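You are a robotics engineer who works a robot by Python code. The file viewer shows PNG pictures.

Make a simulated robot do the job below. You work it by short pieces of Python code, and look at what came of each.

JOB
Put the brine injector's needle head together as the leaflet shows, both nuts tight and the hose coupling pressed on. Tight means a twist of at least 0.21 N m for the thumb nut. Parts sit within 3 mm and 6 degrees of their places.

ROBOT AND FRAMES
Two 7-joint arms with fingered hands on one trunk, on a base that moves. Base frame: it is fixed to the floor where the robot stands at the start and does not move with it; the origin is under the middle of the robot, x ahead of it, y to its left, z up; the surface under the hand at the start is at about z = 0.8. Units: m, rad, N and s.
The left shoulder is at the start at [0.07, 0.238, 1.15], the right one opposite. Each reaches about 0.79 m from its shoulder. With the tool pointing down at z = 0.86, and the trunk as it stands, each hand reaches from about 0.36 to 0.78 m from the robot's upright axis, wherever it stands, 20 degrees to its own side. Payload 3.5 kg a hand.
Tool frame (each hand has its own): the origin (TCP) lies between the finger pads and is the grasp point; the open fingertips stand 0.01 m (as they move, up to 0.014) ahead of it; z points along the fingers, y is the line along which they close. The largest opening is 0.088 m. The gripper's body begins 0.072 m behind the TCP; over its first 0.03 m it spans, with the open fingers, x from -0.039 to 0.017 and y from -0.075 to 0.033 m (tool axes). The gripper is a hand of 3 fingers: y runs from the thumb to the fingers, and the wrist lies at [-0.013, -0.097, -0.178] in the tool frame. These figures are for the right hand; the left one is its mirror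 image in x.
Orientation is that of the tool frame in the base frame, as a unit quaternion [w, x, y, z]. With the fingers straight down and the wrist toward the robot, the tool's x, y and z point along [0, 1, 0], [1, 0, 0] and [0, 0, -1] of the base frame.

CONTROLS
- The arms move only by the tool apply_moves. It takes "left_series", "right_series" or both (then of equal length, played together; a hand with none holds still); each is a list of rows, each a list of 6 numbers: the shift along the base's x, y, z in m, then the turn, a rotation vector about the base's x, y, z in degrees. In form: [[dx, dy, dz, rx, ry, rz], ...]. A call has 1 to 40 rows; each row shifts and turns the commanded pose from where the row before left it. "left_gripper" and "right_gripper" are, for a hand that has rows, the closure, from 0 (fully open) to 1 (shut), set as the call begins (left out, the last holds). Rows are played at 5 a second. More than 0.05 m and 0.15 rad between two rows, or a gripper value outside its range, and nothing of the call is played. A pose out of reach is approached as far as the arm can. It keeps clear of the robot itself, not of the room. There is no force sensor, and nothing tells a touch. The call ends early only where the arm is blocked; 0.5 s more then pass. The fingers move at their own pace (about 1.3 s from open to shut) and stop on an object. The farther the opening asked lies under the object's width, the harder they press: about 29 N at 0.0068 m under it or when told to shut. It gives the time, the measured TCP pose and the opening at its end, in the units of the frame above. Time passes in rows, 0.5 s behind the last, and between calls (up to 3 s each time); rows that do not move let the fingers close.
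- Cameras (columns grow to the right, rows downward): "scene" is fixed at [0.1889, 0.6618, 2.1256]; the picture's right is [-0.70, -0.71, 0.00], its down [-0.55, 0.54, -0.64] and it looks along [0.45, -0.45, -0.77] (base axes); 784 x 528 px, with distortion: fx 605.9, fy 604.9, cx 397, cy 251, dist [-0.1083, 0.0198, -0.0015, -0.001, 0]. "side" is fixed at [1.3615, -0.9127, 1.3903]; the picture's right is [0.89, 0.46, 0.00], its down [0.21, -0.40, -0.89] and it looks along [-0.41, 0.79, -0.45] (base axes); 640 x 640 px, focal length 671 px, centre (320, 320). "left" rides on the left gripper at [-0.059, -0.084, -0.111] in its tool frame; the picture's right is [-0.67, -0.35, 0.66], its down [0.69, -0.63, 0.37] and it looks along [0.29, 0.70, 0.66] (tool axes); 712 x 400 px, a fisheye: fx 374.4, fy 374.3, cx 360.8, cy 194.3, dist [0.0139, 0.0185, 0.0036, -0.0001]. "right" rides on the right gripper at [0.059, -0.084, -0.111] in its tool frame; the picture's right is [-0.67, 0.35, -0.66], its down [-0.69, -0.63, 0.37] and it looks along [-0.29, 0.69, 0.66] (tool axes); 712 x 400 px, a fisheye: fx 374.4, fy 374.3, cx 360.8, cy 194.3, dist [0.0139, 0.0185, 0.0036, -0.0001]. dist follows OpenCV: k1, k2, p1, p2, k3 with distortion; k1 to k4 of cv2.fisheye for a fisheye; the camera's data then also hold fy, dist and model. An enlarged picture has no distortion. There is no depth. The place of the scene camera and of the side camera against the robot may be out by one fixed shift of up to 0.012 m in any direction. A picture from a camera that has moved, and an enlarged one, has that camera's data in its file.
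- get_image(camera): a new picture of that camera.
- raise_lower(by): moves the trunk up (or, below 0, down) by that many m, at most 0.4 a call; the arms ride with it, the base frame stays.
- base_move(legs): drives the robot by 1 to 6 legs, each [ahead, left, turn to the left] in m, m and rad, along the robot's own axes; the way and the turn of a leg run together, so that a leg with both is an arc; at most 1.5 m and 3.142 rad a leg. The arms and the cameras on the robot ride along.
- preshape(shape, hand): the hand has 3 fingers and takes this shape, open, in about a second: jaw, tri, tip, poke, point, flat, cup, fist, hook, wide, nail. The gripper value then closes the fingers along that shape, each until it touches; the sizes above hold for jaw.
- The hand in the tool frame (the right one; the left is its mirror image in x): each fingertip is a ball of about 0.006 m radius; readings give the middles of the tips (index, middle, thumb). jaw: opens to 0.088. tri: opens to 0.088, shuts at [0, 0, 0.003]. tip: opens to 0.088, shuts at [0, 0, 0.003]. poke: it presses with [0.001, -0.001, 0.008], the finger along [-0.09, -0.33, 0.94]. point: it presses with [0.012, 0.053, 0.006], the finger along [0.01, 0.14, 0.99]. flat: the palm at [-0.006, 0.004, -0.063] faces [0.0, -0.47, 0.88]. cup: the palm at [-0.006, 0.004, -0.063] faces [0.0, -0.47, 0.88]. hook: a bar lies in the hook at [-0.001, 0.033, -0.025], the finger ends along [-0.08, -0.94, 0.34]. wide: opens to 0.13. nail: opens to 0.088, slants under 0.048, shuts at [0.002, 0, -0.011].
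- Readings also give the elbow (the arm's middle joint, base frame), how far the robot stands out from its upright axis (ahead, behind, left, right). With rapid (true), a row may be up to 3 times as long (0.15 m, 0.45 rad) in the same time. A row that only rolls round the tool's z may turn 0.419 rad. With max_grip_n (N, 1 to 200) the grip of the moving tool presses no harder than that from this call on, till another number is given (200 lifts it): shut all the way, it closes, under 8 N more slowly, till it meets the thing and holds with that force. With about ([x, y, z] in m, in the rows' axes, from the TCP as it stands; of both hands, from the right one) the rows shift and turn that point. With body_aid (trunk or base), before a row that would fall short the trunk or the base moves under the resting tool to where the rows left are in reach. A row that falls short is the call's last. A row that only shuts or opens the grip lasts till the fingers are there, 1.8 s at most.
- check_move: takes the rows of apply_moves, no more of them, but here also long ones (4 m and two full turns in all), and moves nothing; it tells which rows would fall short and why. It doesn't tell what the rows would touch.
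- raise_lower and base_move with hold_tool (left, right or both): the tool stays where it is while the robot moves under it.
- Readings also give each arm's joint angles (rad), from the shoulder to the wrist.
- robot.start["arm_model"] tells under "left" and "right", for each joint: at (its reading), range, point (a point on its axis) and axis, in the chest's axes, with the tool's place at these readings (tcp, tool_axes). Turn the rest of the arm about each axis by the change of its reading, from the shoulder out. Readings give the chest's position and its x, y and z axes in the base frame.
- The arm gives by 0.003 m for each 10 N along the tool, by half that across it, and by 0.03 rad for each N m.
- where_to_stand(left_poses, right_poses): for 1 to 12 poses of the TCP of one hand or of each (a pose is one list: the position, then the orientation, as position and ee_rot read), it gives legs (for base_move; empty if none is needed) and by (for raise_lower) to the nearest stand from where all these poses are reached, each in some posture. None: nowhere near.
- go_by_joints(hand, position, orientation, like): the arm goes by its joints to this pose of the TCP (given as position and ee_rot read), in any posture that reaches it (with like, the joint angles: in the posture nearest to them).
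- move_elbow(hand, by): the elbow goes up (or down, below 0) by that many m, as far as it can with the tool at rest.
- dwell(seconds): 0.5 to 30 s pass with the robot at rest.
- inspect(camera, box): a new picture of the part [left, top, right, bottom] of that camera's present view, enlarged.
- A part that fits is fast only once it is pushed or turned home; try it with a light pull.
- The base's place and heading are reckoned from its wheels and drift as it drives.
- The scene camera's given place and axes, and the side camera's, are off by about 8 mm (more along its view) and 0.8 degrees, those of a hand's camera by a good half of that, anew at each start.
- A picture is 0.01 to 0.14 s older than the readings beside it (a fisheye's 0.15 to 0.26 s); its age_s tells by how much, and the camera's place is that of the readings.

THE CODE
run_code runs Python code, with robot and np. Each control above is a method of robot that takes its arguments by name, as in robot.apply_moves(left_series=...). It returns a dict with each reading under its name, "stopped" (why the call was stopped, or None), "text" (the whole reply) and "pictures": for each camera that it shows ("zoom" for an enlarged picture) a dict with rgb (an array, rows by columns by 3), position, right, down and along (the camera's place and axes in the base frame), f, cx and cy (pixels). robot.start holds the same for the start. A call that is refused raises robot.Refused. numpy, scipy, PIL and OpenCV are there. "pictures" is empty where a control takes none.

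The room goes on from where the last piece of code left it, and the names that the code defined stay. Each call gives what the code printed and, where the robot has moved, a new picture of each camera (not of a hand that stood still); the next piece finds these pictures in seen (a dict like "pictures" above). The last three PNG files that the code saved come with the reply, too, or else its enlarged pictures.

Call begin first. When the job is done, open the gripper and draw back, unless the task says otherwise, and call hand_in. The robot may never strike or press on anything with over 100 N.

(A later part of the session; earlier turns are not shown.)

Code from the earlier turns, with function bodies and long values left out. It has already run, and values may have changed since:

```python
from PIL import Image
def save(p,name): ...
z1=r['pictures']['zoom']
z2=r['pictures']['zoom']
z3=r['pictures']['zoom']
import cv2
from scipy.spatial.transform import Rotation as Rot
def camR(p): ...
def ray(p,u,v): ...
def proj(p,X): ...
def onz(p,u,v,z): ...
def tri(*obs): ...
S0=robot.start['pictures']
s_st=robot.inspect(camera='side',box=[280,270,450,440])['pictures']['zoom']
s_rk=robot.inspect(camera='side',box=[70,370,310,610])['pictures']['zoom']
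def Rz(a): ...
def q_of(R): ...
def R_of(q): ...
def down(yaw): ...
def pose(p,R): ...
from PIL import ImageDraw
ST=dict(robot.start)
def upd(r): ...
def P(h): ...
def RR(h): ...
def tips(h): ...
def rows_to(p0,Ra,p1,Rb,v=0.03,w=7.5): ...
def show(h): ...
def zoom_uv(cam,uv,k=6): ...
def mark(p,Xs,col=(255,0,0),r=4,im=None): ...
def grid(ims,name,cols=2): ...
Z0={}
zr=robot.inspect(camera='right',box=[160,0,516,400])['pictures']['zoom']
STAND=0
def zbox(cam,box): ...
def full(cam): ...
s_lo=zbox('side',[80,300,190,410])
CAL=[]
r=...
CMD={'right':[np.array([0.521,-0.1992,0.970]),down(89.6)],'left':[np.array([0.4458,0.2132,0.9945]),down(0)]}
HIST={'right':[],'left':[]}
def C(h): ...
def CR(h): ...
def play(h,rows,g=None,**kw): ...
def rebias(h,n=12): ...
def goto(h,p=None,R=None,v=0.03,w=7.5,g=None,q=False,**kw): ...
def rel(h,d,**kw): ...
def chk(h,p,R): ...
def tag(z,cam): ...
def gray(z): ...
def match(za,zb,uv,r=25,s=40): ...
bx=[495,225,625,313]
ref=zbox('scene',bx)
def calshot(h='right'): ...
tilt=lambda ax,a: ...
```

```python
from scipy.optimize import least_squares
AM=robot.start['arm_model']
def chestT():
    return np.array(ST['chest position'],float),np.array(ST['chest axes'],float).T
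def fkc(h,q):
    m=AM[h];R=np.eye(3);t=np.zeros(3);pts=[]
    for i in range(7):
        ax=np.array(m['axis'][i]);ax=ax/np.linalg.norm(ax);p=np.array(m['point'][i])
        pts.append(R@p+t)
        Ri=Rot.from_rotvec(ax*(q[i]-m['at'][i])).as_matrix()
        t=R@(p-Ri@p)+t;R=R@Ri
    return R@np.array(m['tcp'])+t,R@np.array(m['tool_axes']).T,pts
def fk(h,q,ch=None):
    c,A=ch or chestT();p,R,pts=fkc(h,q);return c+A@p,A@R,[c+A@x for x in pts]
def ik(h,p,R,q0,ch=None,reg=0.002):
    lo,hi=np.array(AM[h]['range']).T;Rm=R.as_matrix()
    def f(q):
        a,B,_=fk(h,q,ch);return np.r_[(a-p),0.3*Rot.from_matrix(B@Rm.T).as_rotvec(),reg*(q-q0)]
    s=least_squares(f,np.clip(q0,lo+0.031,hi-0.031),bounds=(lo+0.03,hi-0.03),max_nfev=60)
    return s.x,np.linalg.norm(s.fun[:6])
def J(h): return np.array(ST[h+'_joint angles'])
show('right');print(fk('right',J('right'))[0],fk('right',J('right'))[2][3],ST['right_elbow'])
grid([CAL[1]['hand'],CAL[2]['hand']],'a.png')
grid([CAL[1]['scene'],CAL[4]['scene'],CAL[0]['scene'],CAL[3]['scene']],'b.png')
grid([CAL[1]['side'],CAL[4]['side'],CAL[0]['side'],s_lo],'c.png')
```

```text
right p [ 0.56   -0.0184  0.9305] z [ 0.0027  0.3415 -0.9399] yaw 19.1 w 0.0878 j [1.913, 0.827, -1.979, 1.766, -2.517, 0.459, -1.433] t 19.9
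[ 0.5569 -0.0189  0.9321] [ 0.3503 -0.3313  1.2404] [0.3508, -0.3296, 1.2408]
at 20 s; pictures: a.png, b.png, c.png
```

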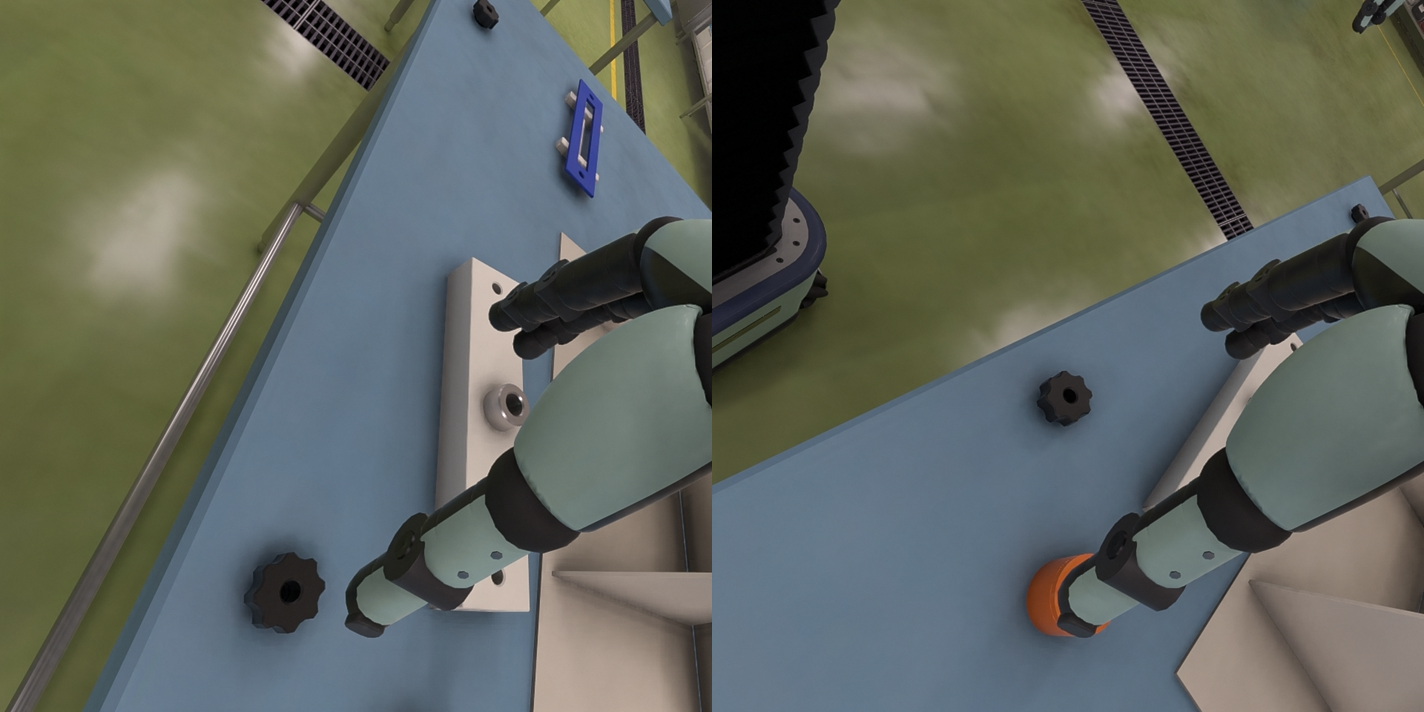

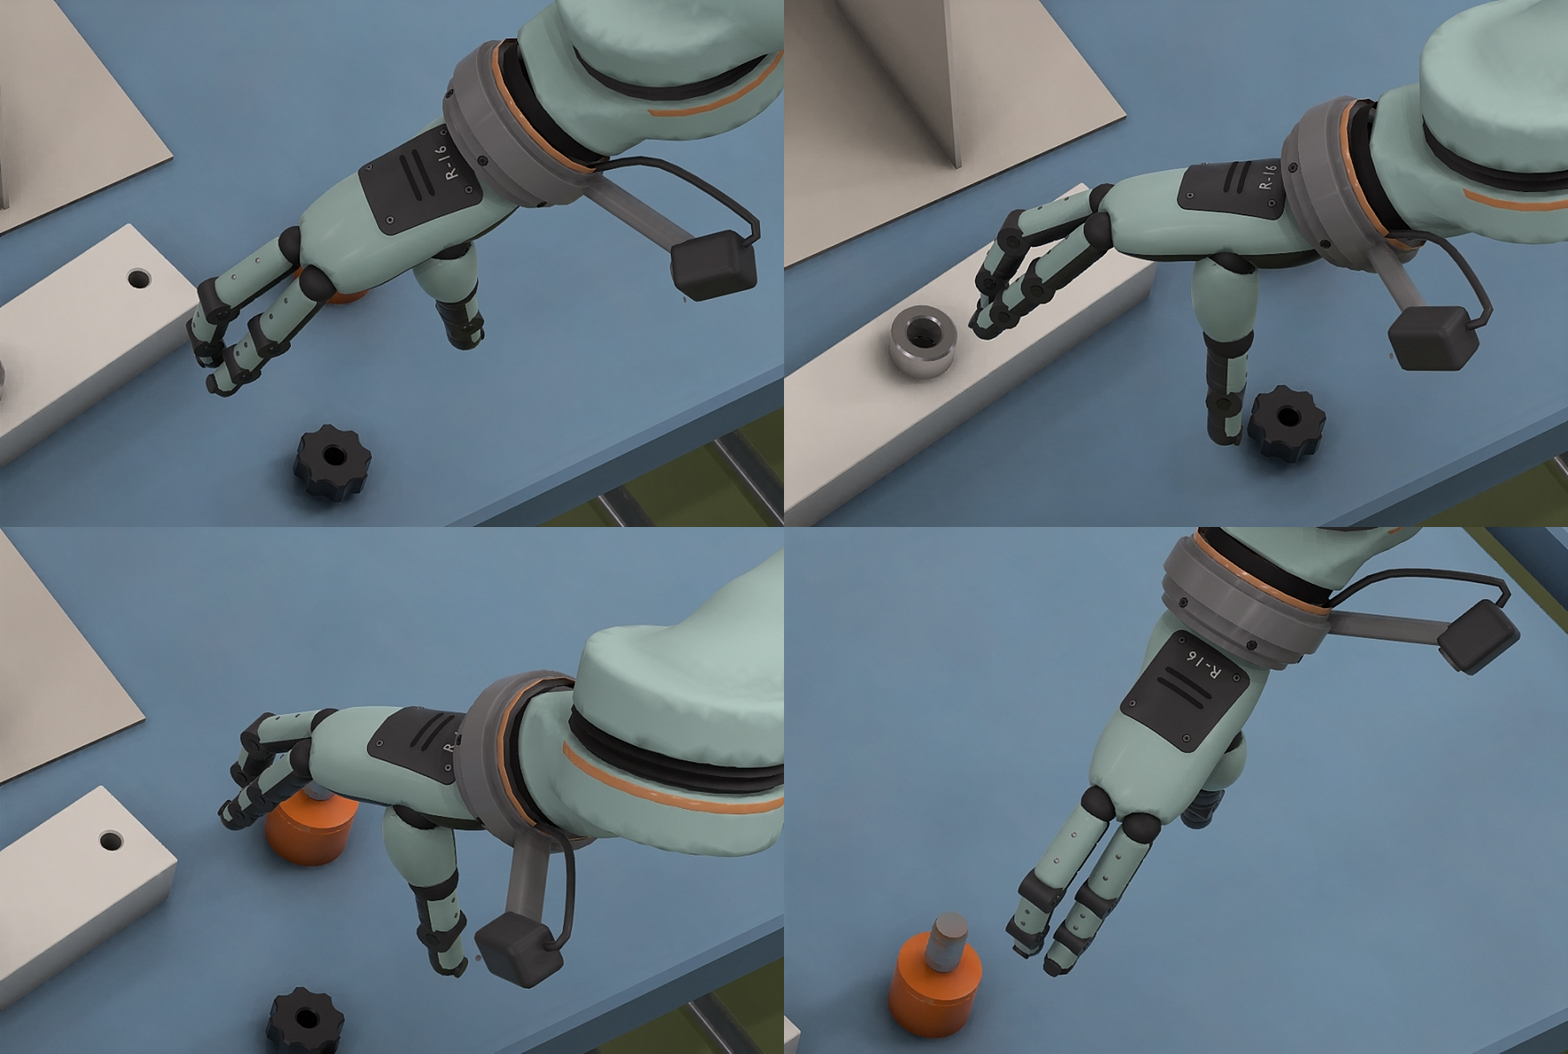

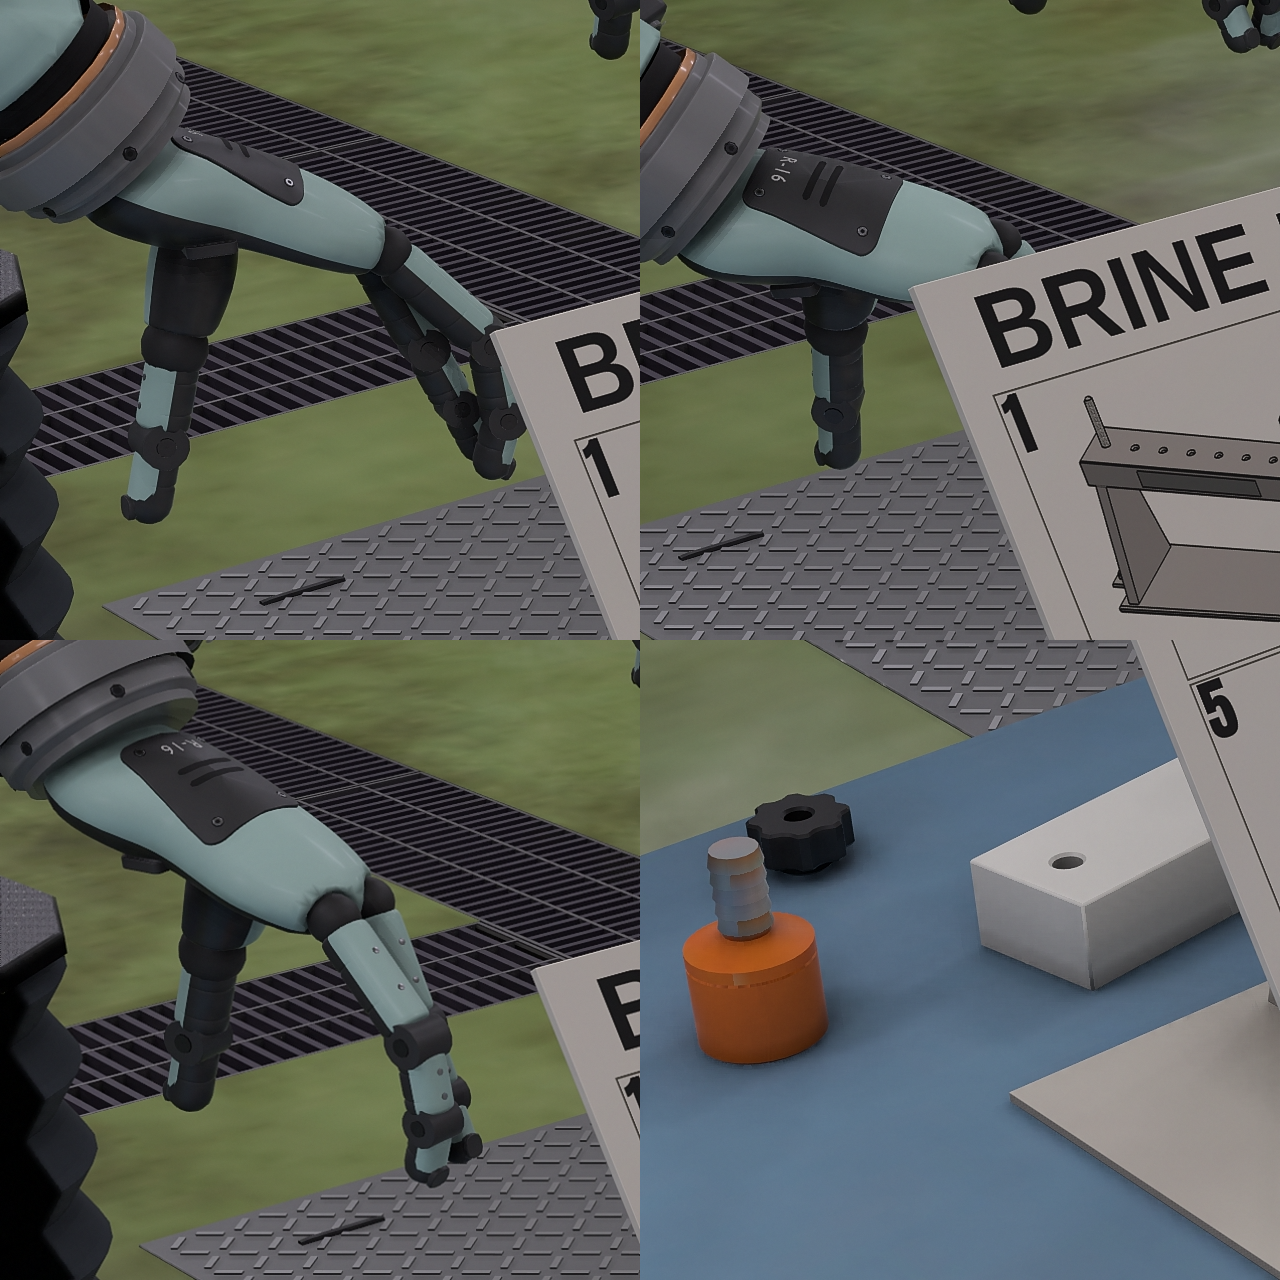

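```python
OBS=[]
def ob(z,**k):
    for n,uv in k.items(): OBS.append((z,n,np.array(uv,float)))
ob(CAL[3]['scene'],sA=(402,211),sB=(348,176),sC=(452,151),sD=(398,112))
ob(CAL[1]['scene'],sA=(389,219),sC=(469,189),sB=(370,167),sD=(443,131))
ob(CAL[4]['scene'],sA=(406,195),sC=(487,203))
ob(CAL[0]['scene'],sA=(379,216),sC=(448,240))
ob(Z0['right','scene'],sA=(407,160),sC=(484,186))
ob(CAL[1]['side'],sB=(289,182),sD=(187,138))
ob(CAL[4]['side'],sB=(222,231),sD=(119,192),sA=(246,175))
ob(CAL[0]['side'],sB=(217,181),sD=(139,112),sA=(282,153))
ob(Z0['right','side'],sB=(196,68),sA=(265,45))
ob(Z0['left','side'],LsA=(263,102),LsC=(196,58))
ob(Z0['left','scene'],LsB=(345,216),LsC=(397,163)) if False else None
ob(zr,mL=(152,95),mR=(329,315),mC=(256,198),n1=(236,424),cT=(408,422),lR=(398,363))
ob(CAL[0]['hand'],mL=(215,88),mR=(437,361),mC=(346,218),n1=(321,516),lR=(511,409))
ob(CAL[1]['hand'],mL=(496,288),mR=(498,577),mC=(514,404),n1=(290,591),lL=(560,233),n2=(489,11),gR=(582,175),gL=(590,97))
ob(CAL[2]['hand'],n1=(358,395),lR=(465,675)); ob(CAL[3]['hand'],n1=(358,398),lR=(466,679))
ob(CAL[4]['hand'],mL=(393,326),mR=(619,617),lL=(397,200),gR=(370,124),gL=(313,30))
ob(z2,mL=(141,404),mR=(449,199),mC=(300,280),n1=(621,355),cT=(639,122),lR=(478,93))
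ob(z3,gL=(181,214),gR=(505,100),n2=(399,446),lL=(668,61))
ob(s_lo,mR=(427,221),n1=(159,174),cT=(94,209),lR=(370,456))
ob(z1,tL=(85,257),tR=(329,171)); ob(s_st,tL=(528,60),tR=(190,217))
for i,(a,b) in enumerate(zip([(123,287),(158,275),(193,263),(227,251),(261,239),(295,227)],[(479,181),(434,203),(389,226),(341,250),(292,275),(241,300)])):
    ob(z1,**{'h%d'%i:a});ob(s_st,**{'h%d'%i:b})
for i,(a,b) in enumerate(zip([(486,156),(526,139),(560,127),(594,115),(628,103),(661,91),(694,79)],[(487,63),(427,86),(370,114),(311,143),(249,175),(183,207),(114,241)])):
    n='k%d'%(i-1) if i else 'fT'; ob(z1,**{n:a});ob(s_rk,**{n:b})
ob(z1,k0t=(513,257));ob(s_rk,k0t=(442,313))
# nominal mounts
MNT={'right':(np.array([0.0587,-0.0847,-0.1105]),Rot.from_rotvec([-41.54,46.87,130.8],degrees=True))}
z=S0['left'];p,R=z['tool']['left'];MNT['left']=(np.array([-0.0587,-0.0847,-0.1105]),R.inv()*Rot.from_matrix(camR(z)))
SOL={'scene':np.zeros(6),'side':np.zeros(6),'right':np.zeros(6),'left':np.zeros(6)}
PTS={}
BASE={0:np.zeros(3)};BC={0:np.zeros(2)}   # per stand: dx,dy,dheading about BC (odometry -> world)
def o2w(p,R,st,B=None):
    b=(B or BASE)[st];c=np.r_[BC[st],0];Q=Rot.from_rotvec([0,0,b[2]])
    return Q.apply(np.array(p)-c)+c+np.r_[b[:2],0],(Q*R if R is not None else None)
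def w2o(p,R=None,st=None):
    st=STAND if st is None else st
    b=BASE[st];c=np.r_[BC[st],0];Q=Rot.from_rotvec([0,0,-b[2]])
    pp=Q.apply(np.array(p)-c-np.r_[b[:2],0])+c
    return pp if R is None else (pp,Q*R)
def toolw(z,h,B=None,e=None):
    p,R=z['tool'][h]
    if e is not None: p=p+e[:3];R=Rot.from_rotvec(e[3:])*R
    return o2w(p,R,z['stand'],B)
def cal(z,S=None,B=None,e=None):
    S=S or SOL;c=z['cam'];s=S[c];o=dict(z)
    if c in('scene','side'):
        pos=z['position']+s[:3];M=Rot.from_rotvec(s[3:]).as_matrix()@camR(z)
    else:
        p,R=toolw(z,c,B,e);pos=p+R.apply(MNT[c][0]+s[:3]);M=(R*Rot.from_rotvec(s[3:])*MNT[c][1]).as_matrix()
    o['position']=pos;o['right'],o['down'],o['along']=M.T
    return o
def ishand(n): return n[:2] in('sA','sB','sC','sD') or n.startswith('Ls')
LEVEL=[['h%d'%i for i in range(6)],['k%d'%i for i in range(6)],['mL','mR'],['gL','gR'],['tL','tR'],['lL','lR'],['n1','n2']]
def BA(verbose=True):
    global SOL,BASE
    names=sorted({n[1:] if n.startswith('Ls') else n for _,n,_ in OBS})
    for n in names:
        if n not in PTS:
            PTS[n]=np.array([0,0,-0.1]) if ishand(n) else tri(*[(cal(z),*uv) for z,m,uv in OBS if m==n])[0]
    cams=list(SOL);sts=[s for s in BASE if s>0]
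    def key(z,n):
        h=z['cam'] if z['cam'] in('left','right') else (('left' if n[0]=='L' else 'right') if ishand(n) else None)
        return None if h is None else (h,z['stand'])+tuple(np.round(z['tool'][h][0],4))
    keys=sorted({key(z,n) for z,n,_ in OBS}-{None});ki={k:i for i,k in enumerate(keys)};ok=[key(z,n) for z,n,_ in OBS]
    x0=np.r_[np.concatenate([SOL[c] for c in cams]),np.concatenate([PTS[n] for n in names]),np.zeros(6*len(keys)),np.array([BASE[s] for s in sts]).ravel()]
    i1=24;i2=i1+3*len(names);i3=i2+6*len(keys)
    def un(x):
        B={0:BASE[0]};B.update({s:x[i3+3*j:i3+3*j+3] for j,s in enumerate(sts)})
        return {c:x[6*j:6*j+6] for j,c in enumerate(cams)},{n:x[i1+3*j:i1+3*j+3] for j,n in enumerate(names)},x[i2:i3].reshape(-1,6),B
    def f(x):
        S,Pn,E,B=un(x);r=[];cache={}
        for (z,n,uv),k in zip(OBS,ok):
            e=E[ki[k]] if k else None
            if id(z) not in cache: cache[id(z)]=cal(z,S,B,e)
            if ishand(n):
                h='left' if n[0]=='L' else 'right';p,R=toolw(z,h,B,e);X=p+R.apply(Pn[n[1:]]*[-1,1,1] if h=='left' else Pn[n])
            else: X=Pn[n]
            r.append((proj(cache[id(z)],X)-uv)/1.0)
        for c in cams: r.append(S[c]/(np.r_[[0.012]*3,[0.012]*3] if c in('scene','side') else np.r_[[0.004]*3,[0.007]*3]))
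        r.append((E/np.r_[[0.0006]*3,[0.002]*3]).ravel())
        for s in sts: r.append(B[s]/[0.2,0.2,0.2])
        for g in LEVEL:
            if all(n in Pn for n in g):
                zz=np.array([Pn[n][2] for n in g]);r.append((zz-zz.mean())/0.0003)
        return np.concatenate(r)
    s=least_squares(f,x0,x_scale=0.001,loss='soft_l1',f_scale=2,max_nfev=15)
    S,Pn,E,B=un(s.x);SOL=S;BASE=B;PTS.update(Pn)
    res=s.fun[:2*len(OBS)].reshape(-1,2)
    print('rms px',np.sqrt((res**2).mean()),'pose rms',np.sqrt((E**2).mean(0))*1e3)
    for (z,n,uv),r in zip(OBS,res):
        if np.linalg.norm(r)>2.5: print('  out',z['cam'],z['stand'],n,uv,r)
    if verbose:
        sd=np.sqrt(np.diag(np.linalg.inv(s.jac.T@s.jac)))
        for j,c in enumerate(cams): print(c,S[c]*1e3,'sd',np.round(sd[6*j:6*j+6]*1e3,1))
        for j,n in enumerate(names): print(n,Pn[n],np.round(sd[i1+3*j:i1+3*j+3]*1e3,1))
    print('BASE',B)
import time;t=time.time();BA();print(time.time()-t)
```

```text
rms px 2.5364925102563936 pose rms [4.4901 0.9216 1.0068 0.6344 0.7696 0.9206]
  out scene 0 sB [348. 176.] [-3.5562  0.229 ]
  out scene 0 sC [452. 151.] [-0.1695 -6.8166]
  out scene 0 sD [398. 112.] [-2.5569  1.5088]
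  out scene 0 sC [469. 189.] [ 6.1979 -2.3645]
  out scene 0 sB [370. 167.] [-5.3605 -0.2577]
  out scene 0 sD [443. 131.] [-1.7199  2.3752]
  out scene 0 sC [487. 203.] [11.1172  5.4625]
  out scene 0 sC [448. 240.] [11.3342  9.5585]
  out scene 0 sA [407. 160.] [-3.0271  1.1415]
  out scene 0 sC [484. 186.] [9.6775 9.337 ]
  out side 0 sB [289. 182.] [ 4.9746 -0.5245]
  out side 0 sD [187. 138.] [1.7016 2.7039]
  out side 0 LsC [196.  58.] [-7.6464  1.9329]
  out right 0 mC [514. 404.] [1.0341 3.0804]
  out right 0 lL [560. 233.] [2.7516 0.0923]
  out right 0 gL [590.  97.] [2.358  1.6036]
  out scene 0 mR [449. 199.] [ 0.9963 -2.7378]
  out scene 0 mC [300. 280.] [-8.3889 -1.1188]
  out scene 0 lR [478.  93.] [ 1.423 -6.641]
  out scene 0 gL [181. 214.] [-4.4018  0.947 ]
  out scene 0 gR [505. 100.] [-5.7314 -0.8209]
  out scene 0 lL [668.  61.] [-4.7667 -1.0973]
  out side 0 mR [427. 221.] [-0.0166  2.6465]
  out side 0 lR [370. 456.] [0.4545 9.2305]
  out scene 0 tL [ 85. 257.] [-0.9367  3.4292]
  out scene 0 h0 [123. 287.] [-0.3467  3.8711]
  out scene 0 h1 [158. 275.] [-0.1153  3.5547]
  out scene 0 h2 [193. 263.] [-0.5726  2.7536]
scene [ 2.9543 -1.2845  0.4832 -1.2037  2.9187 -4.4115] sd [4.7 4.3 5.9 2.5 2.6 3. ]
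side [ 3.0926  5.0071  1.636   0.7686 -6.8166 -2.2543] sd [5.2 4.2 5.1 2.6 3.3 3. ]
right [ 1.2982  7.0193  4.017  -0.241  -0.2711 -0.8405] sd [1.7 1.4 2.8 2.7 3.1 3.6]
left [ 0. -0. -0.  0. -0. -0.] sd [4. 4. 4. 7. 7. 7.]
cT [ 0.5877 -0.1982  0.8615] [1.3 1.5 3.3]
fT [ 0.9785 -0.3268  0.94  ] [2.6 2.4 3.3]
gL [0.9249 0.4798 0.8145] [3.  4.  3.7]
gR [0.8506 0.2981 0.8144] [2.8 3.2 3.7]
h0 [ 1.0718 -0.0379  0.937 ] [2.5 2.6 3.3]
h1 [ 1.0629 -0.0644  0.9369] [2.5 2.6 3.3]
h2 [ 1.0545 -0.091   0.9369] [2.5 2.6 3.3]
h3 [ 1.0458 -0.1176  0.9369] [2.5 2.5 3.3]
h4 [ 1.0373 -0.1443  0.9369] [2.5 2.5 3.3]
h5 [ 1.0286 -0.1707  0.937 ] [2.5 2.5 3.3]
k0 [ 0.9676 -0.3596  0.9433] [2.6 2.4 3.3]
k0t [ 0.9678 -0.3596  0.8137] [2.6 2.3 3.6]
k1 [ 0.9579 -0.389   0.9432] [2.6 2.4 3.3]
k2 [ 0.9483 -0.4182  0.9432] [2.6 2.5 3.3]
k3 [ 0.939  -0.4479  0.9431] [2.7 2.5 3.3]
k4 [ 0.9293 -0.4771  0.9431] [2.7 2.5 3.3]
k5 [ 0.9199 -0.5064  0.9432] [2.7 2.6 3.3]
lL [0.8069 0.2055 0.8011] [2.3 2.7 3.6]
lR [ 0.679  -0.1974  0.8015] [1.4 1.5 3.6]
mC [ 0.6562 -0.0192  0.8404] [3.8 1.6 4.9]
mL [0.6656 0.0777 0.8296] [1.4 1.8 3.4]
mR [ 0.6363 -0.1165  0.8299] [1.2 1.4 3.4]
n1 [ 0.5243 -0.1125  0.8176] [1.1 1.3 3.4]
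n2 [0.7239 0.4748 0.8176] [2.1 3.4 3.4]
sA [ 0.0102  0.0062 -0.0948] [1.3 1.2 2.8]
sB [-0.0151  0.0065 -0.0935] [1.3 1.3 2.9]
sC [ 0.0081 -0.0266 -0.1051] [1.5 1.7 2.9]
sD [-0.0146 -0.0204 -0.1091] [1.3 1.2 2.8]
tL [ 1.0798 -0.0121  0.9817] [2.5 2.8 3.2]
tR [ 1.0204 -0.1977  0.9817] [2.5 2.5 3.2]
BASE {0: array([0., 0., 0.])}
11.98676061630249
at 20 s; pictures: none, as the robot has not moved
```

```python
def rv2m(v):
    t=np.sqrt(v@v)
    K=np.array([[0,-v[2],v[1]],[v[2],0,-v[0]],[-v[1],v[0],0]])
    if t<1e-9: return np.eye(3)+K
    return np.eye(3)+np.sin(t)/t*K+(1-np.cos(t))/t/t*K@K
def BA(verbose=True,it=8,show_pts=True):
    global SOL,BASE
    names=sorted({n[1:] if n.startswith('Ls') else n for _,n,_ in OBS})
    for n in names:
        if n not in PTS:
            PTS[n]=np.array([0,0,-0.1]) if ishand(n) else tri(*[(cal(z),*uv) for z,m,uv in OBS if m==n])[0]
    cams=list(SOL);sts=[s for s in BASE if s>0]
    def key(z,n):
        h=z['cam'] if z['cam'] in('left','right') else (('left' if n[0]=='L' else 'right') if ishand(n) else None)
        return None if h is None else (h,z['stand'])+tuple(np.round(z['tool'][h][0],4))
    keys=sorted({key(z,n) for z,n,_ in OBS}-{None});ki={k:i for i,k in enumerate(keys)}
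    x=np.r_[np.concatenate([SOL[c] for c in cams]),np.concatenate([PTS[n] for n in names]),np.zeros(6*len(keys)),np.array([BASE[s] for s in sts]).ravel()]
    i1=24;i2=i1+3*len(names);i3=i2+6*len(keys)
    items=[]
    for z,n,uv in OBS:
        k=key(z,n);nn=n[1:] if n.startswith('Ls') else n
        idx=list(range(6*cams.index(z['cam']),6*cams.index(z['cam'])+6))+list(range(i1+3*names.index(nn),i1+3*names.index(nn)+3))
        if k:
            idx+=list(range(i2+6*ki[k],i2+6*ki[k]+6))
            if z['stand']>0: j=sts.index(z['stand']);idx+=list(range(i3+3*j,i3+3*j+3))
        def mk(z=z,n=n,uv=uv,k=k):
            M0=camR(z);p0=np.array(z['position']);c=z['cam']
            if k: tp,tR=z['tool'][k[0]];tR=tR.as_matrix();bc=np.r_[BC[z['stand']],0]
            if c in MNT: mp,mR=MNT[c][0],MNT[c][1].as_matrix()
            def g(y):
                X=y[6:9]
                if k:
                    p=tp+y[9:12];R=rv2m(y[12:15])@tR
                    if len(y)>15: Q=rv2m(np.array([0,0,y[17]]));p=Q@(p-bc)+bc+np.r_[y[15:17],0];R=Q@R
                if c in MNT: pos=p+R@(mp+y[:3]);M=R@rv2m(y[3:6])@mR
                else:
                    pos=p0+y[:3];M=rv2m(y[3:6])@M0
                    if k: X=p+R@(X*[-1,1,1] if k[0]=='left' else X)
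                cc=(X-pos)@M
                return np.array([z['f']*cc[0]/cc[2]+z['cx'],z['f']*cc[1]/cc[2]+z['cy']])-uv
            return g
        items.append((np.array(idx),mk()))
    N=len(x);pr=np.zeros(N)
    for j,c in enumerate(cams): pr[6*j:6*j+6]=1/(np.r_[[0.012]*3,[0.012]*3] if c in('scene','side') else np.r_[[0.004]*3,[0.007]*3])**2
    pr[i2:i3]=np.tile(1/np.r_[[0.0006]*3,[0.002]*3]**2,len(keys));pr[i3:]=1/0.3**2
    H0=np.diag(pr)
    for g in LEVEL:
        if all(n in names for n in g):
            ii=[i1+3*names.index(n)+2 for n in g];H0[np.ix_(ii,ii)]+=(np.eye(len(g))-1/len(g))/0.0003**2
    for t in range(it):
        H=H0+np.eye(N)*1e-3;b=H0@x;res=[]
        for idx,g in items:
            y=x[idx];r=g(y);Jm=np.array([(g(y+1e-6*e)-r)/1e-6 for e in np.eye(len(y))]).T
            w=1 if t<3 else 1/np.sqrt(1+(r@r)/4)
            H[np.ix_(idx,idx)]+=w*Jm.T@Jm;b[idx]+=w*Jm.T@r;res.append(r)
        x=x-np.linalg.solve(H,b)
    SOL={c:x[6*j:6*j+6] for j,c in enumerate(cams)};PTS.update({n:x[i1+3*j:i1+3*j+3] for j,n in enumerate(names)})
    for j,s in enumerate(sts): BASE[s]=x[i3+3*j:i3+3*j+3]
    res=np.array(res);E=x[i2:i3].reshape(-1,6)
    print('rms px',np.sqrt((res**2).mean()),'pose rms',np.sqrt((E**2).mean(0))*1e3)
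    for (z,n,uv),r in zip(OBS,res):
        if np.linalg.norm(r)>2.5: print('  out',z['cam'],z['stand'],n,uv,r)
    sd=np.sqrt(np.diag(np.linalg.inv(H)))
    if verbose:
        for j,c in enumerate(cams): print(c,SOL[c]*1e3,'sd',np.round(sd[6*j:6*j+6]*1e3,1))
        if show_pts:
            for j,n in enumerate(names): print(n,PTS[n],np.round(sd[i1+3*j:i1+3*j+3]*1e3,1))
    for j,s in enumerate(sts): print('BASE',s,BASE[s]*1e3,'sd',np.round(sd[i3+3*j:i3+3*j+3]*1e3,1))
t=time.time();BA();print(time.time()-t)
```

```text
rms px 0.4000966669784524 pose rms [0.535  0.2697 0.4101 0.4641 0.8445 1.714 ]
scene [  1.3339   2.5071  -8.7393 -12.4044  -0.8033  -3.8163] sd [3.8 3.2 4.3 1.9 2.2 2.3]
side [ 8.9053 -7.0732 -0.0891  3.4691 -1.2389 -4.0598] sd [4.1 2.7 3.5 1.8 2.4 2.3]
right [-4.6864  1.6029  2.1388 -2.4108 -3.9736 -4.166 ] sd [1.  0.9 2.1 2.3 2.7 2.8]
left [ 0. -0. -0.  0. -0. -0.] sd [4. 4. 4. 7. 7. 7.]
cT [ 0.5904 -0.2064  0.8652] [0.7 0.7 2.4]
fT [ 0.9834 -0.338   0.9427] [1.9 1.4 2.4]
gL [0.9211 0.4688 0.8199] [1.9 2.7 2.6]
gR [0.8475 0.2877 0.82  ] [1.5 2.  2.6]
h0 [ 1.0769 -0.0491  0.9396] [1.8 1.7 2.4]
h1 [ 1.0679 -0.0755  0.9396] [1.8 1.6 2.4]
h2 [ 1.0595 -0.102   0.9396] [1.8 1.6 2.4]
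h3 [ 1.0507 -0.1286  0.9395] [1.8 1.5 2.4]
h4 [ 1.0422 -0.1553  0.9395] [1.8 1.5 2.4]
h5 [ 1.0335 -0.1817  0.9396] [1.8 1.4 2.4]
k0 [ 0.9726 -0.3709  0.9463] [1.9 1.4 2.4]
k0t [ 0.9726 -0.3712  0.8175] [2.  1.3 2.7]
k1 [ 0.963  -0.4003  0.9462] [1.9 1.4 2.4]
k2 [ 0.9534 -0.4295  0.9463] [2.  1.4 2.4]
k3 [ 0.9443 -0.4593  0.9462] [2.  1.4 2.4]
k4 [ 0.9346 -0.4886  0.9463] [2.  1.4 2.4]
k5 [ 0.9252 -0.5178  0.9463] [2.  1.5 2.4]
lL [0.8045 0.1959 0.8063] [1.3 1.6 2.5]
lR [ 0.6804 -0.2037  0.8063] [0.8 0.7 2.5]
mC [ 0.6529 -0.0268  0.8496] [0.9 0.8 2.5]
mL [0.6659 0.0698 0.834 ] [0.8 1.  2.4]
mR [ 0.6384 -0.1234  0.8338] [0.7 0.6 2.4]
n1 [ 0.5267 -0.1199  0.8216] [0.5 0.6 2.5]
n2 [0.7233 0.4649 0.8216] [1.6 2.4 2.5]
sA [ 0.0052  0.0007 -0.0982] [0.5 0.6 2. ]
sB [-0.0198  0.0002 -0.0968] [0.5 0.6 2. ]
sC [ 0.005  -0.0273 -0.1104] [0.5 0.6 2. ]
sD [-0.0199 -0.0256 -0.1132] [0.5 0.6 2. ]
tL [ 1.0849 -0.0228  0.984 ] [1.8 1.7 2.3]
tR [ 1.0254 -0.2085  0.9841] [1.8 1.4 2.3]
1.0861778259277344
at 20 s; pictures: none, as the robot has not moved
```

```python
def balls(z,h,im=None,rad=0.006,up=1):
    c=cal(z);p,R=toolw(z,h);T=p+R.apply(z['tips'][h])
    if im is None: im=Image.fromarray(np.asarray(z['rgb']).astype('uint8'))
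    d=ImageDraw.Draw(im)
    for X in T:
        o=X-c['position'];o/=np.linalg.norm(o);a=np.cross(o,[0.1,0.2,1]);a/=np.linalg.norm(a);b=np.cross(o,a)
        uv=proj(c,[X+rad*(a*np.cos(t)+b*np.sin(t)) for t in np.linspace(0,2*np.pi,25)])
        d.line([tuple(x) for x in uv],fill=(255,60,60))
    return im
def crop(im,uv,s=110,k=3):
    u,v=int(uv[0]),int(uv[1]);return im.crop((u-s,v-s,u+s,v+s)).resize((2*s*k,2*s*k),Image.LANCZOS)
ims=[]
for z,h in[(Z0['right','side'],'right'),(CAL[1]['side'],'right'),(CAL[0]['side'],'right'),(Z0['left','side'],'left'),(CAL[3]['scene'],'right'),(CAL[0]['hand'],'right')]:
    im=balls(z,h);p,R=toolw(z,h);T=p+R.apply(z['tips'][h])
    ims+=[crop(im,proj(cal(z),T[2]),55,3),crop(im,proj(cal(z),T[:2].mean(0)),55,3)]
grid(ims,'a.png',4)
```

```text
at 20 s; pictures: a.png
```

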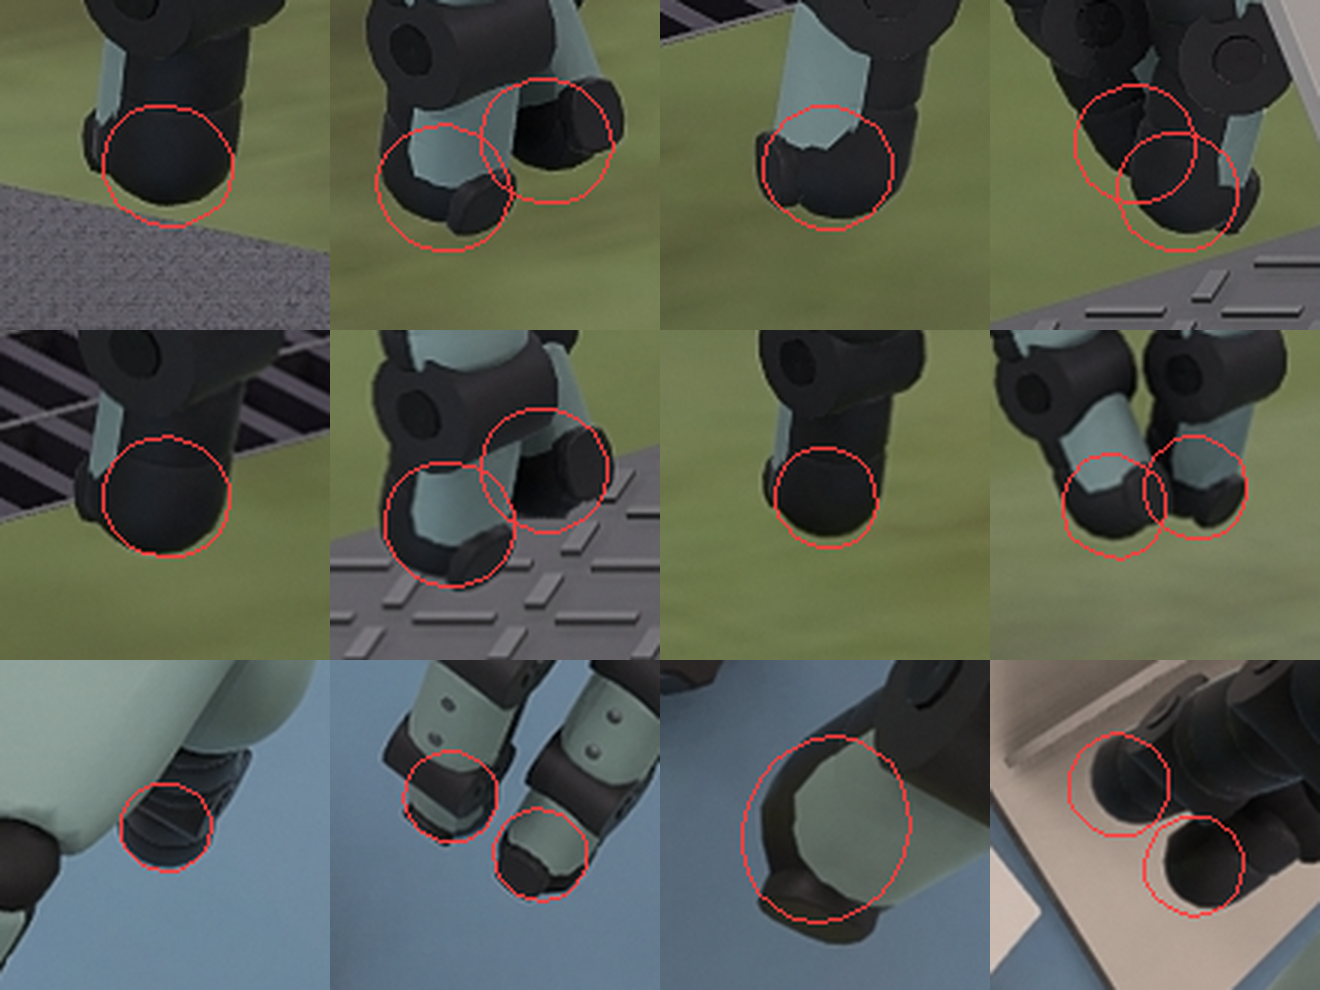

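```python
for c in('scene','side'): SOL[c][2]-=0.0015
SOL['right'][2]+=0.0015
import inspect as _i
PRI={'sA':(2,-0.0967,0.0003)}
# same adjustment, with priors on single coordinates
def BA(verbose=True,it=8,show_pts=True):
    global SOL,BASE
    names=sorted({n[1:] if n.startswith('Ls') else n for _,n,_ in OBS})
    for n in names:
        if n not in PTS:
            PTS[n]=np.array([0,0,-0.1]) if ishand(n) else tri(*[(cal(z),*uv) for z,m,uv in OBS if m==n])[0]
    cams=list(SOL);sts=[s for s in BASE if s>0]
    def key(z,n):
        h=z['cam'] if z['cam'] in('left','right') else (('left' if n[0]=='L' else 'right') if ishand(n) else None)
        return None if h is None else (h,z['stand'])+tuple(np.round(z['tool'][h][0],4))
    keys=sorted({key(z,n) for z,n,_ in OBS}-{None});ki={k:i for i,k in enumerate(keys)}
    x=np.r_[np.concatenate([SOL[c] for c in cams]),np.concatenate([PTS[n] for n in names]),np.zeros(6*len(keys)),np.array([BASE[s] for s in sts]).ravel()]
    i1=24;i2=i1+3*len(names);i3=i2+6*len(keys)
    items=[]
    for z,n,uv in OBS:
        k=key(z,n);nn=n[1:] if n.startswith('Ls') else n
        idx=list(range(6*cams.index(z['cam']),6*cams.index(z['cam'])+6))+list(range(i1+3*names.index(nn),i1+3*names.index(nn)+3))
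        if k:
            idx+=list(range(i2+6*ki[k],i2+6*ki[k]+6))
            if z['stand']>0: j=sts.index(z['stand']);idx+=list(range(i3+3*j,i3+3*j+3))
        def mk(z=z,n=n,uv=uv,k=k):
            M0=camR(z);p0=np.array(z['position']);c=z['cam']
            if k: tp,tR=z['tool'][k[0]];tR=tR.as_matrix();bc=np.r_[BC[z['stand']],0]
            if c in MNT: mp,mR=MNT[c][0],MNT[c][1].as_matrix()
            def g(y):
                X=y[6:9]
                if k:
                    p=tp+y[9:12];R=rv2m(y[12:15])@tR
                    if len(y)>15: Q=rv2m(np.array([0,0,y[17]]));p=Q@(p-bc)+bc+np.r_[y[15:17],0];R=Q@R
                if c in MNT: pos=p+R@(mp+y[:3]);M=R@rv2m(y[3:6])@mR
                else:
                    pos=p0+y[:3];M=rv2m(y[3:6])@M0
                    if k: X=p+R@(X*[-1,1,1] if k[0]=='left' else X)
                cc=(X-pos)@M
                return np.array([z['f']*cc[0]/cc[2]+z['cx'],z['f']*cc[1]/cc[2]+z['cy']])-uv
            return g
        items.append((np.array(idx),mk()))
    N=len(x);pr=np.zeros(N);xp=np.zeros(N)
    for j,c in enumerate(cams): pr[6*j:6*j+6]=1/(np.r_[[0.012]*3,[0.012]*3] if c in('scene','side') else np.r_[[0.004]*3,[0.007]*3])**2
    pr[i2:i3]=np.tile(1/np.r_[[0.0006]*3,[0.002]*3]**2,len(keys));pr[i3:]=1/0.3**2
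    for n,(a,v,s) in PRI.items(): i=i1+3*names.index(n)+a;pr[i]=1/s**2;xp[i]=v
    H0=np.diag(pr)
    for g in LEVEL:
        if all(n in names for n in g):
            ii=[i1+3*names.index(n)+2 for n in g];H0[np.ix_(ii,ii)]+=(np.eye(len(g))-1/len(g))/0.0003**2
    for t in range(it):
        H=H0+np.eye(N)*1e-3;b=H0@x-pr*xp;res=[]
        for idx,g in items:
            y=x[idx];r=g(y);Jm=np.array([(g(y+1e-6*e)-r)/1e-6 for e in np.eye(len(y))]).T
            w=1 if t<3 else 1/np.sqrt(1+(r@r)/4)
            H[np.ix_(idx,idx)]+=w*Jm.T@Jm;b[idx]+=w*Jm.T@r;res.append(r)
        x=x-np.linalg.solve(H,b)
    SOL={c:x[6*j:6*j+6] for j,c in enumerate(cams)};PTS.update({n:x[i1+3*j:i1+3*j+3] for j,n in enumerate(names)})
    for j,s in enumerate(sts): BASE[s]=x[i3+3*j:i3+3*j+3]
    res=np.array(res);E=x[i2:i3].reshape(-1,6)
    print('rms px',np.sqrt((res**2).mean()),'pose rms',np.sqrt((E**2).mean(0))*1e3)
    for (z,n,uv),r in zip(OBS,res):
        if np.linalg.norm(r)>2.5: print('  out',z['cam'],z['stand'],n,uv,r)
    sd=np.sqrt(np.diag(np.linalg.inv(H)))
    if verbose:
        for j,c in enumerate(cams): print(c,SOL[c]*1e3,'sd',np.round(sd[6*j:6*j+6]*1e3,1))
        if show_pts:
            for j,n in enumerate(names): print(n,PTS[n],np.round(sd[i1+3*j:i1+3*j+3]*1e3,1))
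    for j,s in enumerate(sts): print('BASE',s,BASE[s]*1e3,'sd',np.round(sd[i3+3*j:i3+3*j+3]*1e3,1))
BA(show_pts=False)
d=PTS['tL']-PTS['tR'];TH=np.degrees(np.arctan2(d[1],d[0]))-90;print('TH',TH,np.linalg.norm(d))
ea=Rz(TH).apply([1,0,0]);eb=Rz(TH).apply([0,1,0])
def AB(X): return Rz(-TH).apply(X)
def W(a,b,z): return Rz(TH).apply([a,b,z])
for n in PTS:
    if not ishand(n): print(n,PTS[n],AB(PTS[n]))
zm=PTS['mL'][2];c2=cal(z2);c3=cal(z3);c1=cal(z1);cl=cal(s_lo);cs=cal(s_st)
cn=[onz(c2,*uv,zm) for uv in[(81,387),(441,151),(506,216),(146,459)]];print('man',[np.linalg.norm(cn[i]-cn[i-1]) for i in range(4)],'bottom',tri((c2,503,250),(cl,342,305)))
cn=[onz(c3,*uv,PTS['gL'][2]) for uv in[(144,187),(520,58),(544,125),(163,262)]];print('gasket',[np.linalg.norm(cn[i]-cn[i-1]) for i in range(4)])
print('stand top',[AB(onz(cs,*uv,PTS['h0'][2])) for uv in[(110,322),(500,131),(594,165),(208,368)]])
def size(c,X,px): return px*((X-c['position'])@c['along'])/c['f']
print('nut d',size(cl,PTS['n1'],108),'cpl d',size(cl,PTS['cT'],134),'barb',size(cl,PTS['cT'],55),'boss',size(c2,PTS['mC'],58),'hub',size(cal(s_rk),PTS['k2'],30),'green',size(cal(s_rk),PTS['fT'],43),'stud',size(cs,PTS['tR'],19))
sc=cal(S0['scene'])
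for n,uv in dict(c1=(143,272),c2=(216,507),c3=(527,139),c4=(662,292)).items(): print(n,AB(onz(sc,*uv,0.802)))
print('leaf',AB(tri((sc,497,217),(cal(S0['side']),138,242))[0]),AB(tri((sc,337,280),(cal(S0['side']),337,180))[0]),AB(onz(sc,321,299,0.805)))
print('other table',AB(onz(cal(S0['side']),570,175,0.802)),AB(onz(cal(S0['side']),640,149,0.802)))
for yy in (np.arange(0.80,0.87,0.01)): print(round(yy,3),proj(cl,np.r_[PTS['cT'][:2],yy]),proj(cl,np.r_[PTS['n1'][:2],yy]))
```

```text
rms px 0.40123451673848554 pose rms [0.5176 0.2736 0.4153 0.4506 0.8579 1.6995]
scene [  0.5615   3.2024  -9.2349 -12.4438  -0.9036  -3.362 ] sd [3.6 3.1 4.3 1.9 2.2 2.3]
side [ 9.9067 -7.2521 -0.8601  3.3075 -1.5863 -3.5711] sd [3.9 2.7 3.4 1.8 2.4 2.2]
right [-4.6754  1.4799  3.4949 -2.2595 -4.0613 -4.5551] sd [1.  0.9 1.  2.3 2.7 2.8]
left [ 0. -0. -0.  0. -0. -0.] sd [4. 4. 4. 7. 7. 7.]
TH -17.750076501798276 0.19515078069316877
cT [ 0.5905 -0.2064  0.8635] [ 0.6253 -0.0165  0.8635]
fT [ 0.9839 -0.3379  0.9413] [ 1.0401 -0.0218  0.9413]
gL [0.9212 0.4696 0.8183] [0.7342 0.7281 0.8183]
gR [0.8476 0.2883 0.8183] [0.7194 0.533  0.8183]
h0 [ 1.0773 -0.0487  0.9382] [1.0409 0.2821 0.9382]
h1 [ 1.0684 -0.0751  0.9381] [1.0404 0.2541 0.9381]
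h2 [ 1.0599 -0.1017  0.9381] [1.0405 0.2263 0.9381]
h3 [ 1.0512 -0.1283  0.9381] [1.0403 0.1983 0.9381]
h4 [ 1.0427 -0.155   0.9381] [1.0403 0.1703 0.9381]
h5 [ 1.034  -0.1814  0.9381] [1.0401 0.1424 0.9381]
k0 [ 0.9732 -0.3708  0.9448] [ 1.0399 -0.0565  0.9448]
k0t [ 0.9732 -0.3712  0.8159] [ 1.04   -0.0568  0.8159]
k1 [ 0.9635 -0.4003  0.9448] [ 1.0396 -0.0875  0.9448]
k2 [ 0.9539 -0.4295  0.9448] [ 1.0394 -0.1182  0.9448]
k3 [ 0.9448 -0.4593  0.9448] [ 1.0398 -0.1494  0.9448]
k4 [ 0.9351 -0.4886  0.9448] [ 1.0396 -0.1803  0.9448]
k5 [ 0.9257 -0.5179  0.9449] [ 1.0395 -0.211   0.9449]
lL [0.8047 0.1964 0.8047] [0.7065 0.4323 0.8047]
lR [ 0.6806 -0.2037  0.8046] [0.7103 0.0135 0.8046]
mC [ 0.653  -0.0266  0.848 ] [0.63   0.1738 0.848 ]
mL [0.666  0.0701 0.8323] [0.6129 0.2698 0.8323]
mR [ 0.6385 -0.1233  0.8321] [0.6457 0.0772 0.8321]
n1 [ 0.5267 -0.1198  0.8199] [0.5382 0.0465 0.8199]
n2 [0.7233 0.4656 0.8199] [0.5469 0.664  0.8199]
tL [ 1.0854 -0.0224  0.9826] [1.0405 0.3096 0.9826]
tR [ 1.0259 -0.2082  0.9827] [1.0405 0.1144 0.9827]
man [np.float64(0.048312815908635766), np.float64(0.2285715802857958), np.float64(0.04813831879352018), np.float64(0.2274209446525173)] bottom (array([ 0.6109, -0.1364,  0.8025]), [0.0011, 0.0011])
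gasket [np.float64(0.050961104641918144), np.float64(0.22876012589101163), np.float64(0.04900365205845255), np.float64(0.22810730329058598)]
stand top [array([1.0178, 0.097 , 0.9382]), array([1.0177, 0.3258, 0.9382]), array([1.0648, 0.327 , 0.9382]), array([1.0652, 0.0985, 0.9382])]
nut d 0.03413959015721891 cpl d 0.03843567568715403 barb 0.015775837035772178 boss 0.027786835819267997 hub 0.012718742640037155 green 0.019731296095794753 stud 0.006686241371633019
c1 [1.2088 0.8434 0.802 ]
c2 [0.4951 0.8466 0.802 ]
c3 [ 1.2016 -0.4483  0.802 ]
c4 [ 0.4961 -0.4085  0.802 ]
leaf [0.7548 0.0097 1.0559] [0.7469 0.4339 1.0662] [0.8979 0.4327 0.805 ]
other table [0.5816 1.7879 0.802 ] [0.5871 2.3791 0.802 ]
0.8 [125.5612 400.1308] [167.3429 229.3739]
0.81 [120.6953 370.7068] [163.0003 201.586 ]
0.82 [115.7913 341.0519] [158.6262 173.5968]
0.83 [110.8486 311.1635] [154.2203 145.4042]
0.84 [105.8669 281.0388] [149.7822 117.0059]
0.85 [100.8456 250.6749] [145.3117  88.3996]
0.86 [ 95.7843 220.069 ] [140.8083  59.5832]
at 20 s; pictures: none, as the robot has not moved
```

```python
print(chk('right',[0.47,-0.2,1.0],down(10)))
goto('right',[0.50,-0.1,1.0],tilt('x',20)*down(10))
goto('right',[0.45,-0.15,1.02],down(0));show('right')
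goto('right',[0.42,-0.38,1.02],down(-10));show('right')
def grip(h,g,n=1,**kw):
    r=play(h,[[0]*6]*n,g,**kw); print(h,'g',g,'w',ST[h+'_width'],ST[h+'_fingertips']); return r
for g in(0.2,0.4,0.5,0.6,0.7,0.8,0.87,1.0,0.0): grip('right',g,2)
for p,yaw in[([0.527,-0.12,0.816],-30),([0.652,-0.027,0.82],-8),([0.69,0.36,0.816],0)]:
    print(chk('left',p,down(yaw)))
```

```text
every row is in reach
right fingertips at the last pose, as now bent (base frame): [[0.517, -0.186, 0.998], [0.52, -0.2, 0.997], [0.42, -0.208, 0.999]]
right at [ 0.4999 -0.0988  1.0016] err mm [-0.1  1.2  1.6] deg [0.17 0.16 0.33] w 0.0878
right at [ 0.4504 -0.1491  1.0211] err mm [0.4 0.9 1.1] deg [0.16 0.16 0.16] w 0.0878
right p [ 0.4504 -0.1491  1.0211] z [-0.0028  0.0028 -1.    ] yaw 0.2 w 0.0878 j [2.436, 1.119, -2.218, 2.306, -2.257, 1.045, -1.637] t 22.6
right at [ 0.4205 -0.3795  1.0215] err mm [0.5 0.5 1.5] deg [0.18 0.15 0.18] w 0.0878
right p [ 0.4205 -0.3795  1.0215] z [-0.0026  0.0031 -1.    ] yaw -9.8 w 0.0878 j [2.316, 2.009, -2.199, 2.309, -2.279, 1.203, -2.456] t 25.2
right g 0.2 w 0.0672 [[0.0055, 0.0401, 0.0033], [-0.0091, 0.0411, 0.003], [-0.0003, -0.041, 0.002]]
right g 0.4 w 0.0519 [[0.0049, 0.0313, 0.003], [-0.0096, 0.0333, 0.0032], [-0.0004, -0.0325, 0.0018]]
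right g 0.5 w 0.0438 [[0.0048, 0.028, 0.0025], [-0.0084, 0.028, 0.002], [0.0005, -0.0291, 0.002]]
right g 0.6 w 0.0344 [[0.0048, 0.0223, 0.0037], [-0.0091, 0.0237, 0.0032], [-0.0003, -0.0237, 0.0037]]
right g 0.7 w 0.0264 [[0.0049, 0.019, 0.0036], [-0.0086, 0.0192, 0.0048], [0.0004, -0.0192, 0.0024]]
right g 0.8 w 0.0175 [[0.0039, 0.0153, 0.0033], [-0.0096, 0.0144, 0.0029], [-0.0002, -0.0143, 0.0016]]
right g 0.87 w 0.01 [[0.0047, 0.0114, 0.0028], [-0.0088, 0.0107, 0.002], [-0.0007, -0.0103, 0.0021]]
right g 1.0 w 0.0 [[0.0048, 0.0028, 0.0027], [-0.0091, 0.0011, 0.0015], [-0.002, 0.0016, 0.0012]]
right g 0.0 w 0.0826 [[0.0049, 0.0488, 0.0015], [-0.0087, 0.0508, 0.004], [0.0003, -0.0495, 0.0014]]
every row is in reach
left fingertips at the last pose, as now bent (base frame): [[0.565, -0.149, 0.816], [0.573, -0.137, 0.815], [0.482, -0.095, 0.817]]
every row is in reach
left fingertips at the last pose, as now bent (base frame): [[0.698, -0.039, 0.82], [0.701, -0.025, 0.819], [0.601, -0.02, 0.821]]
every row is in reach
left fingertips at the last pose, as now bent (base frame): [[0.737, 0.355, 0.816], [0.738, 0.369, 0.815], [0.638, 0.36, 0.817]]
at 40 s; pictures: scene, right, side
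```

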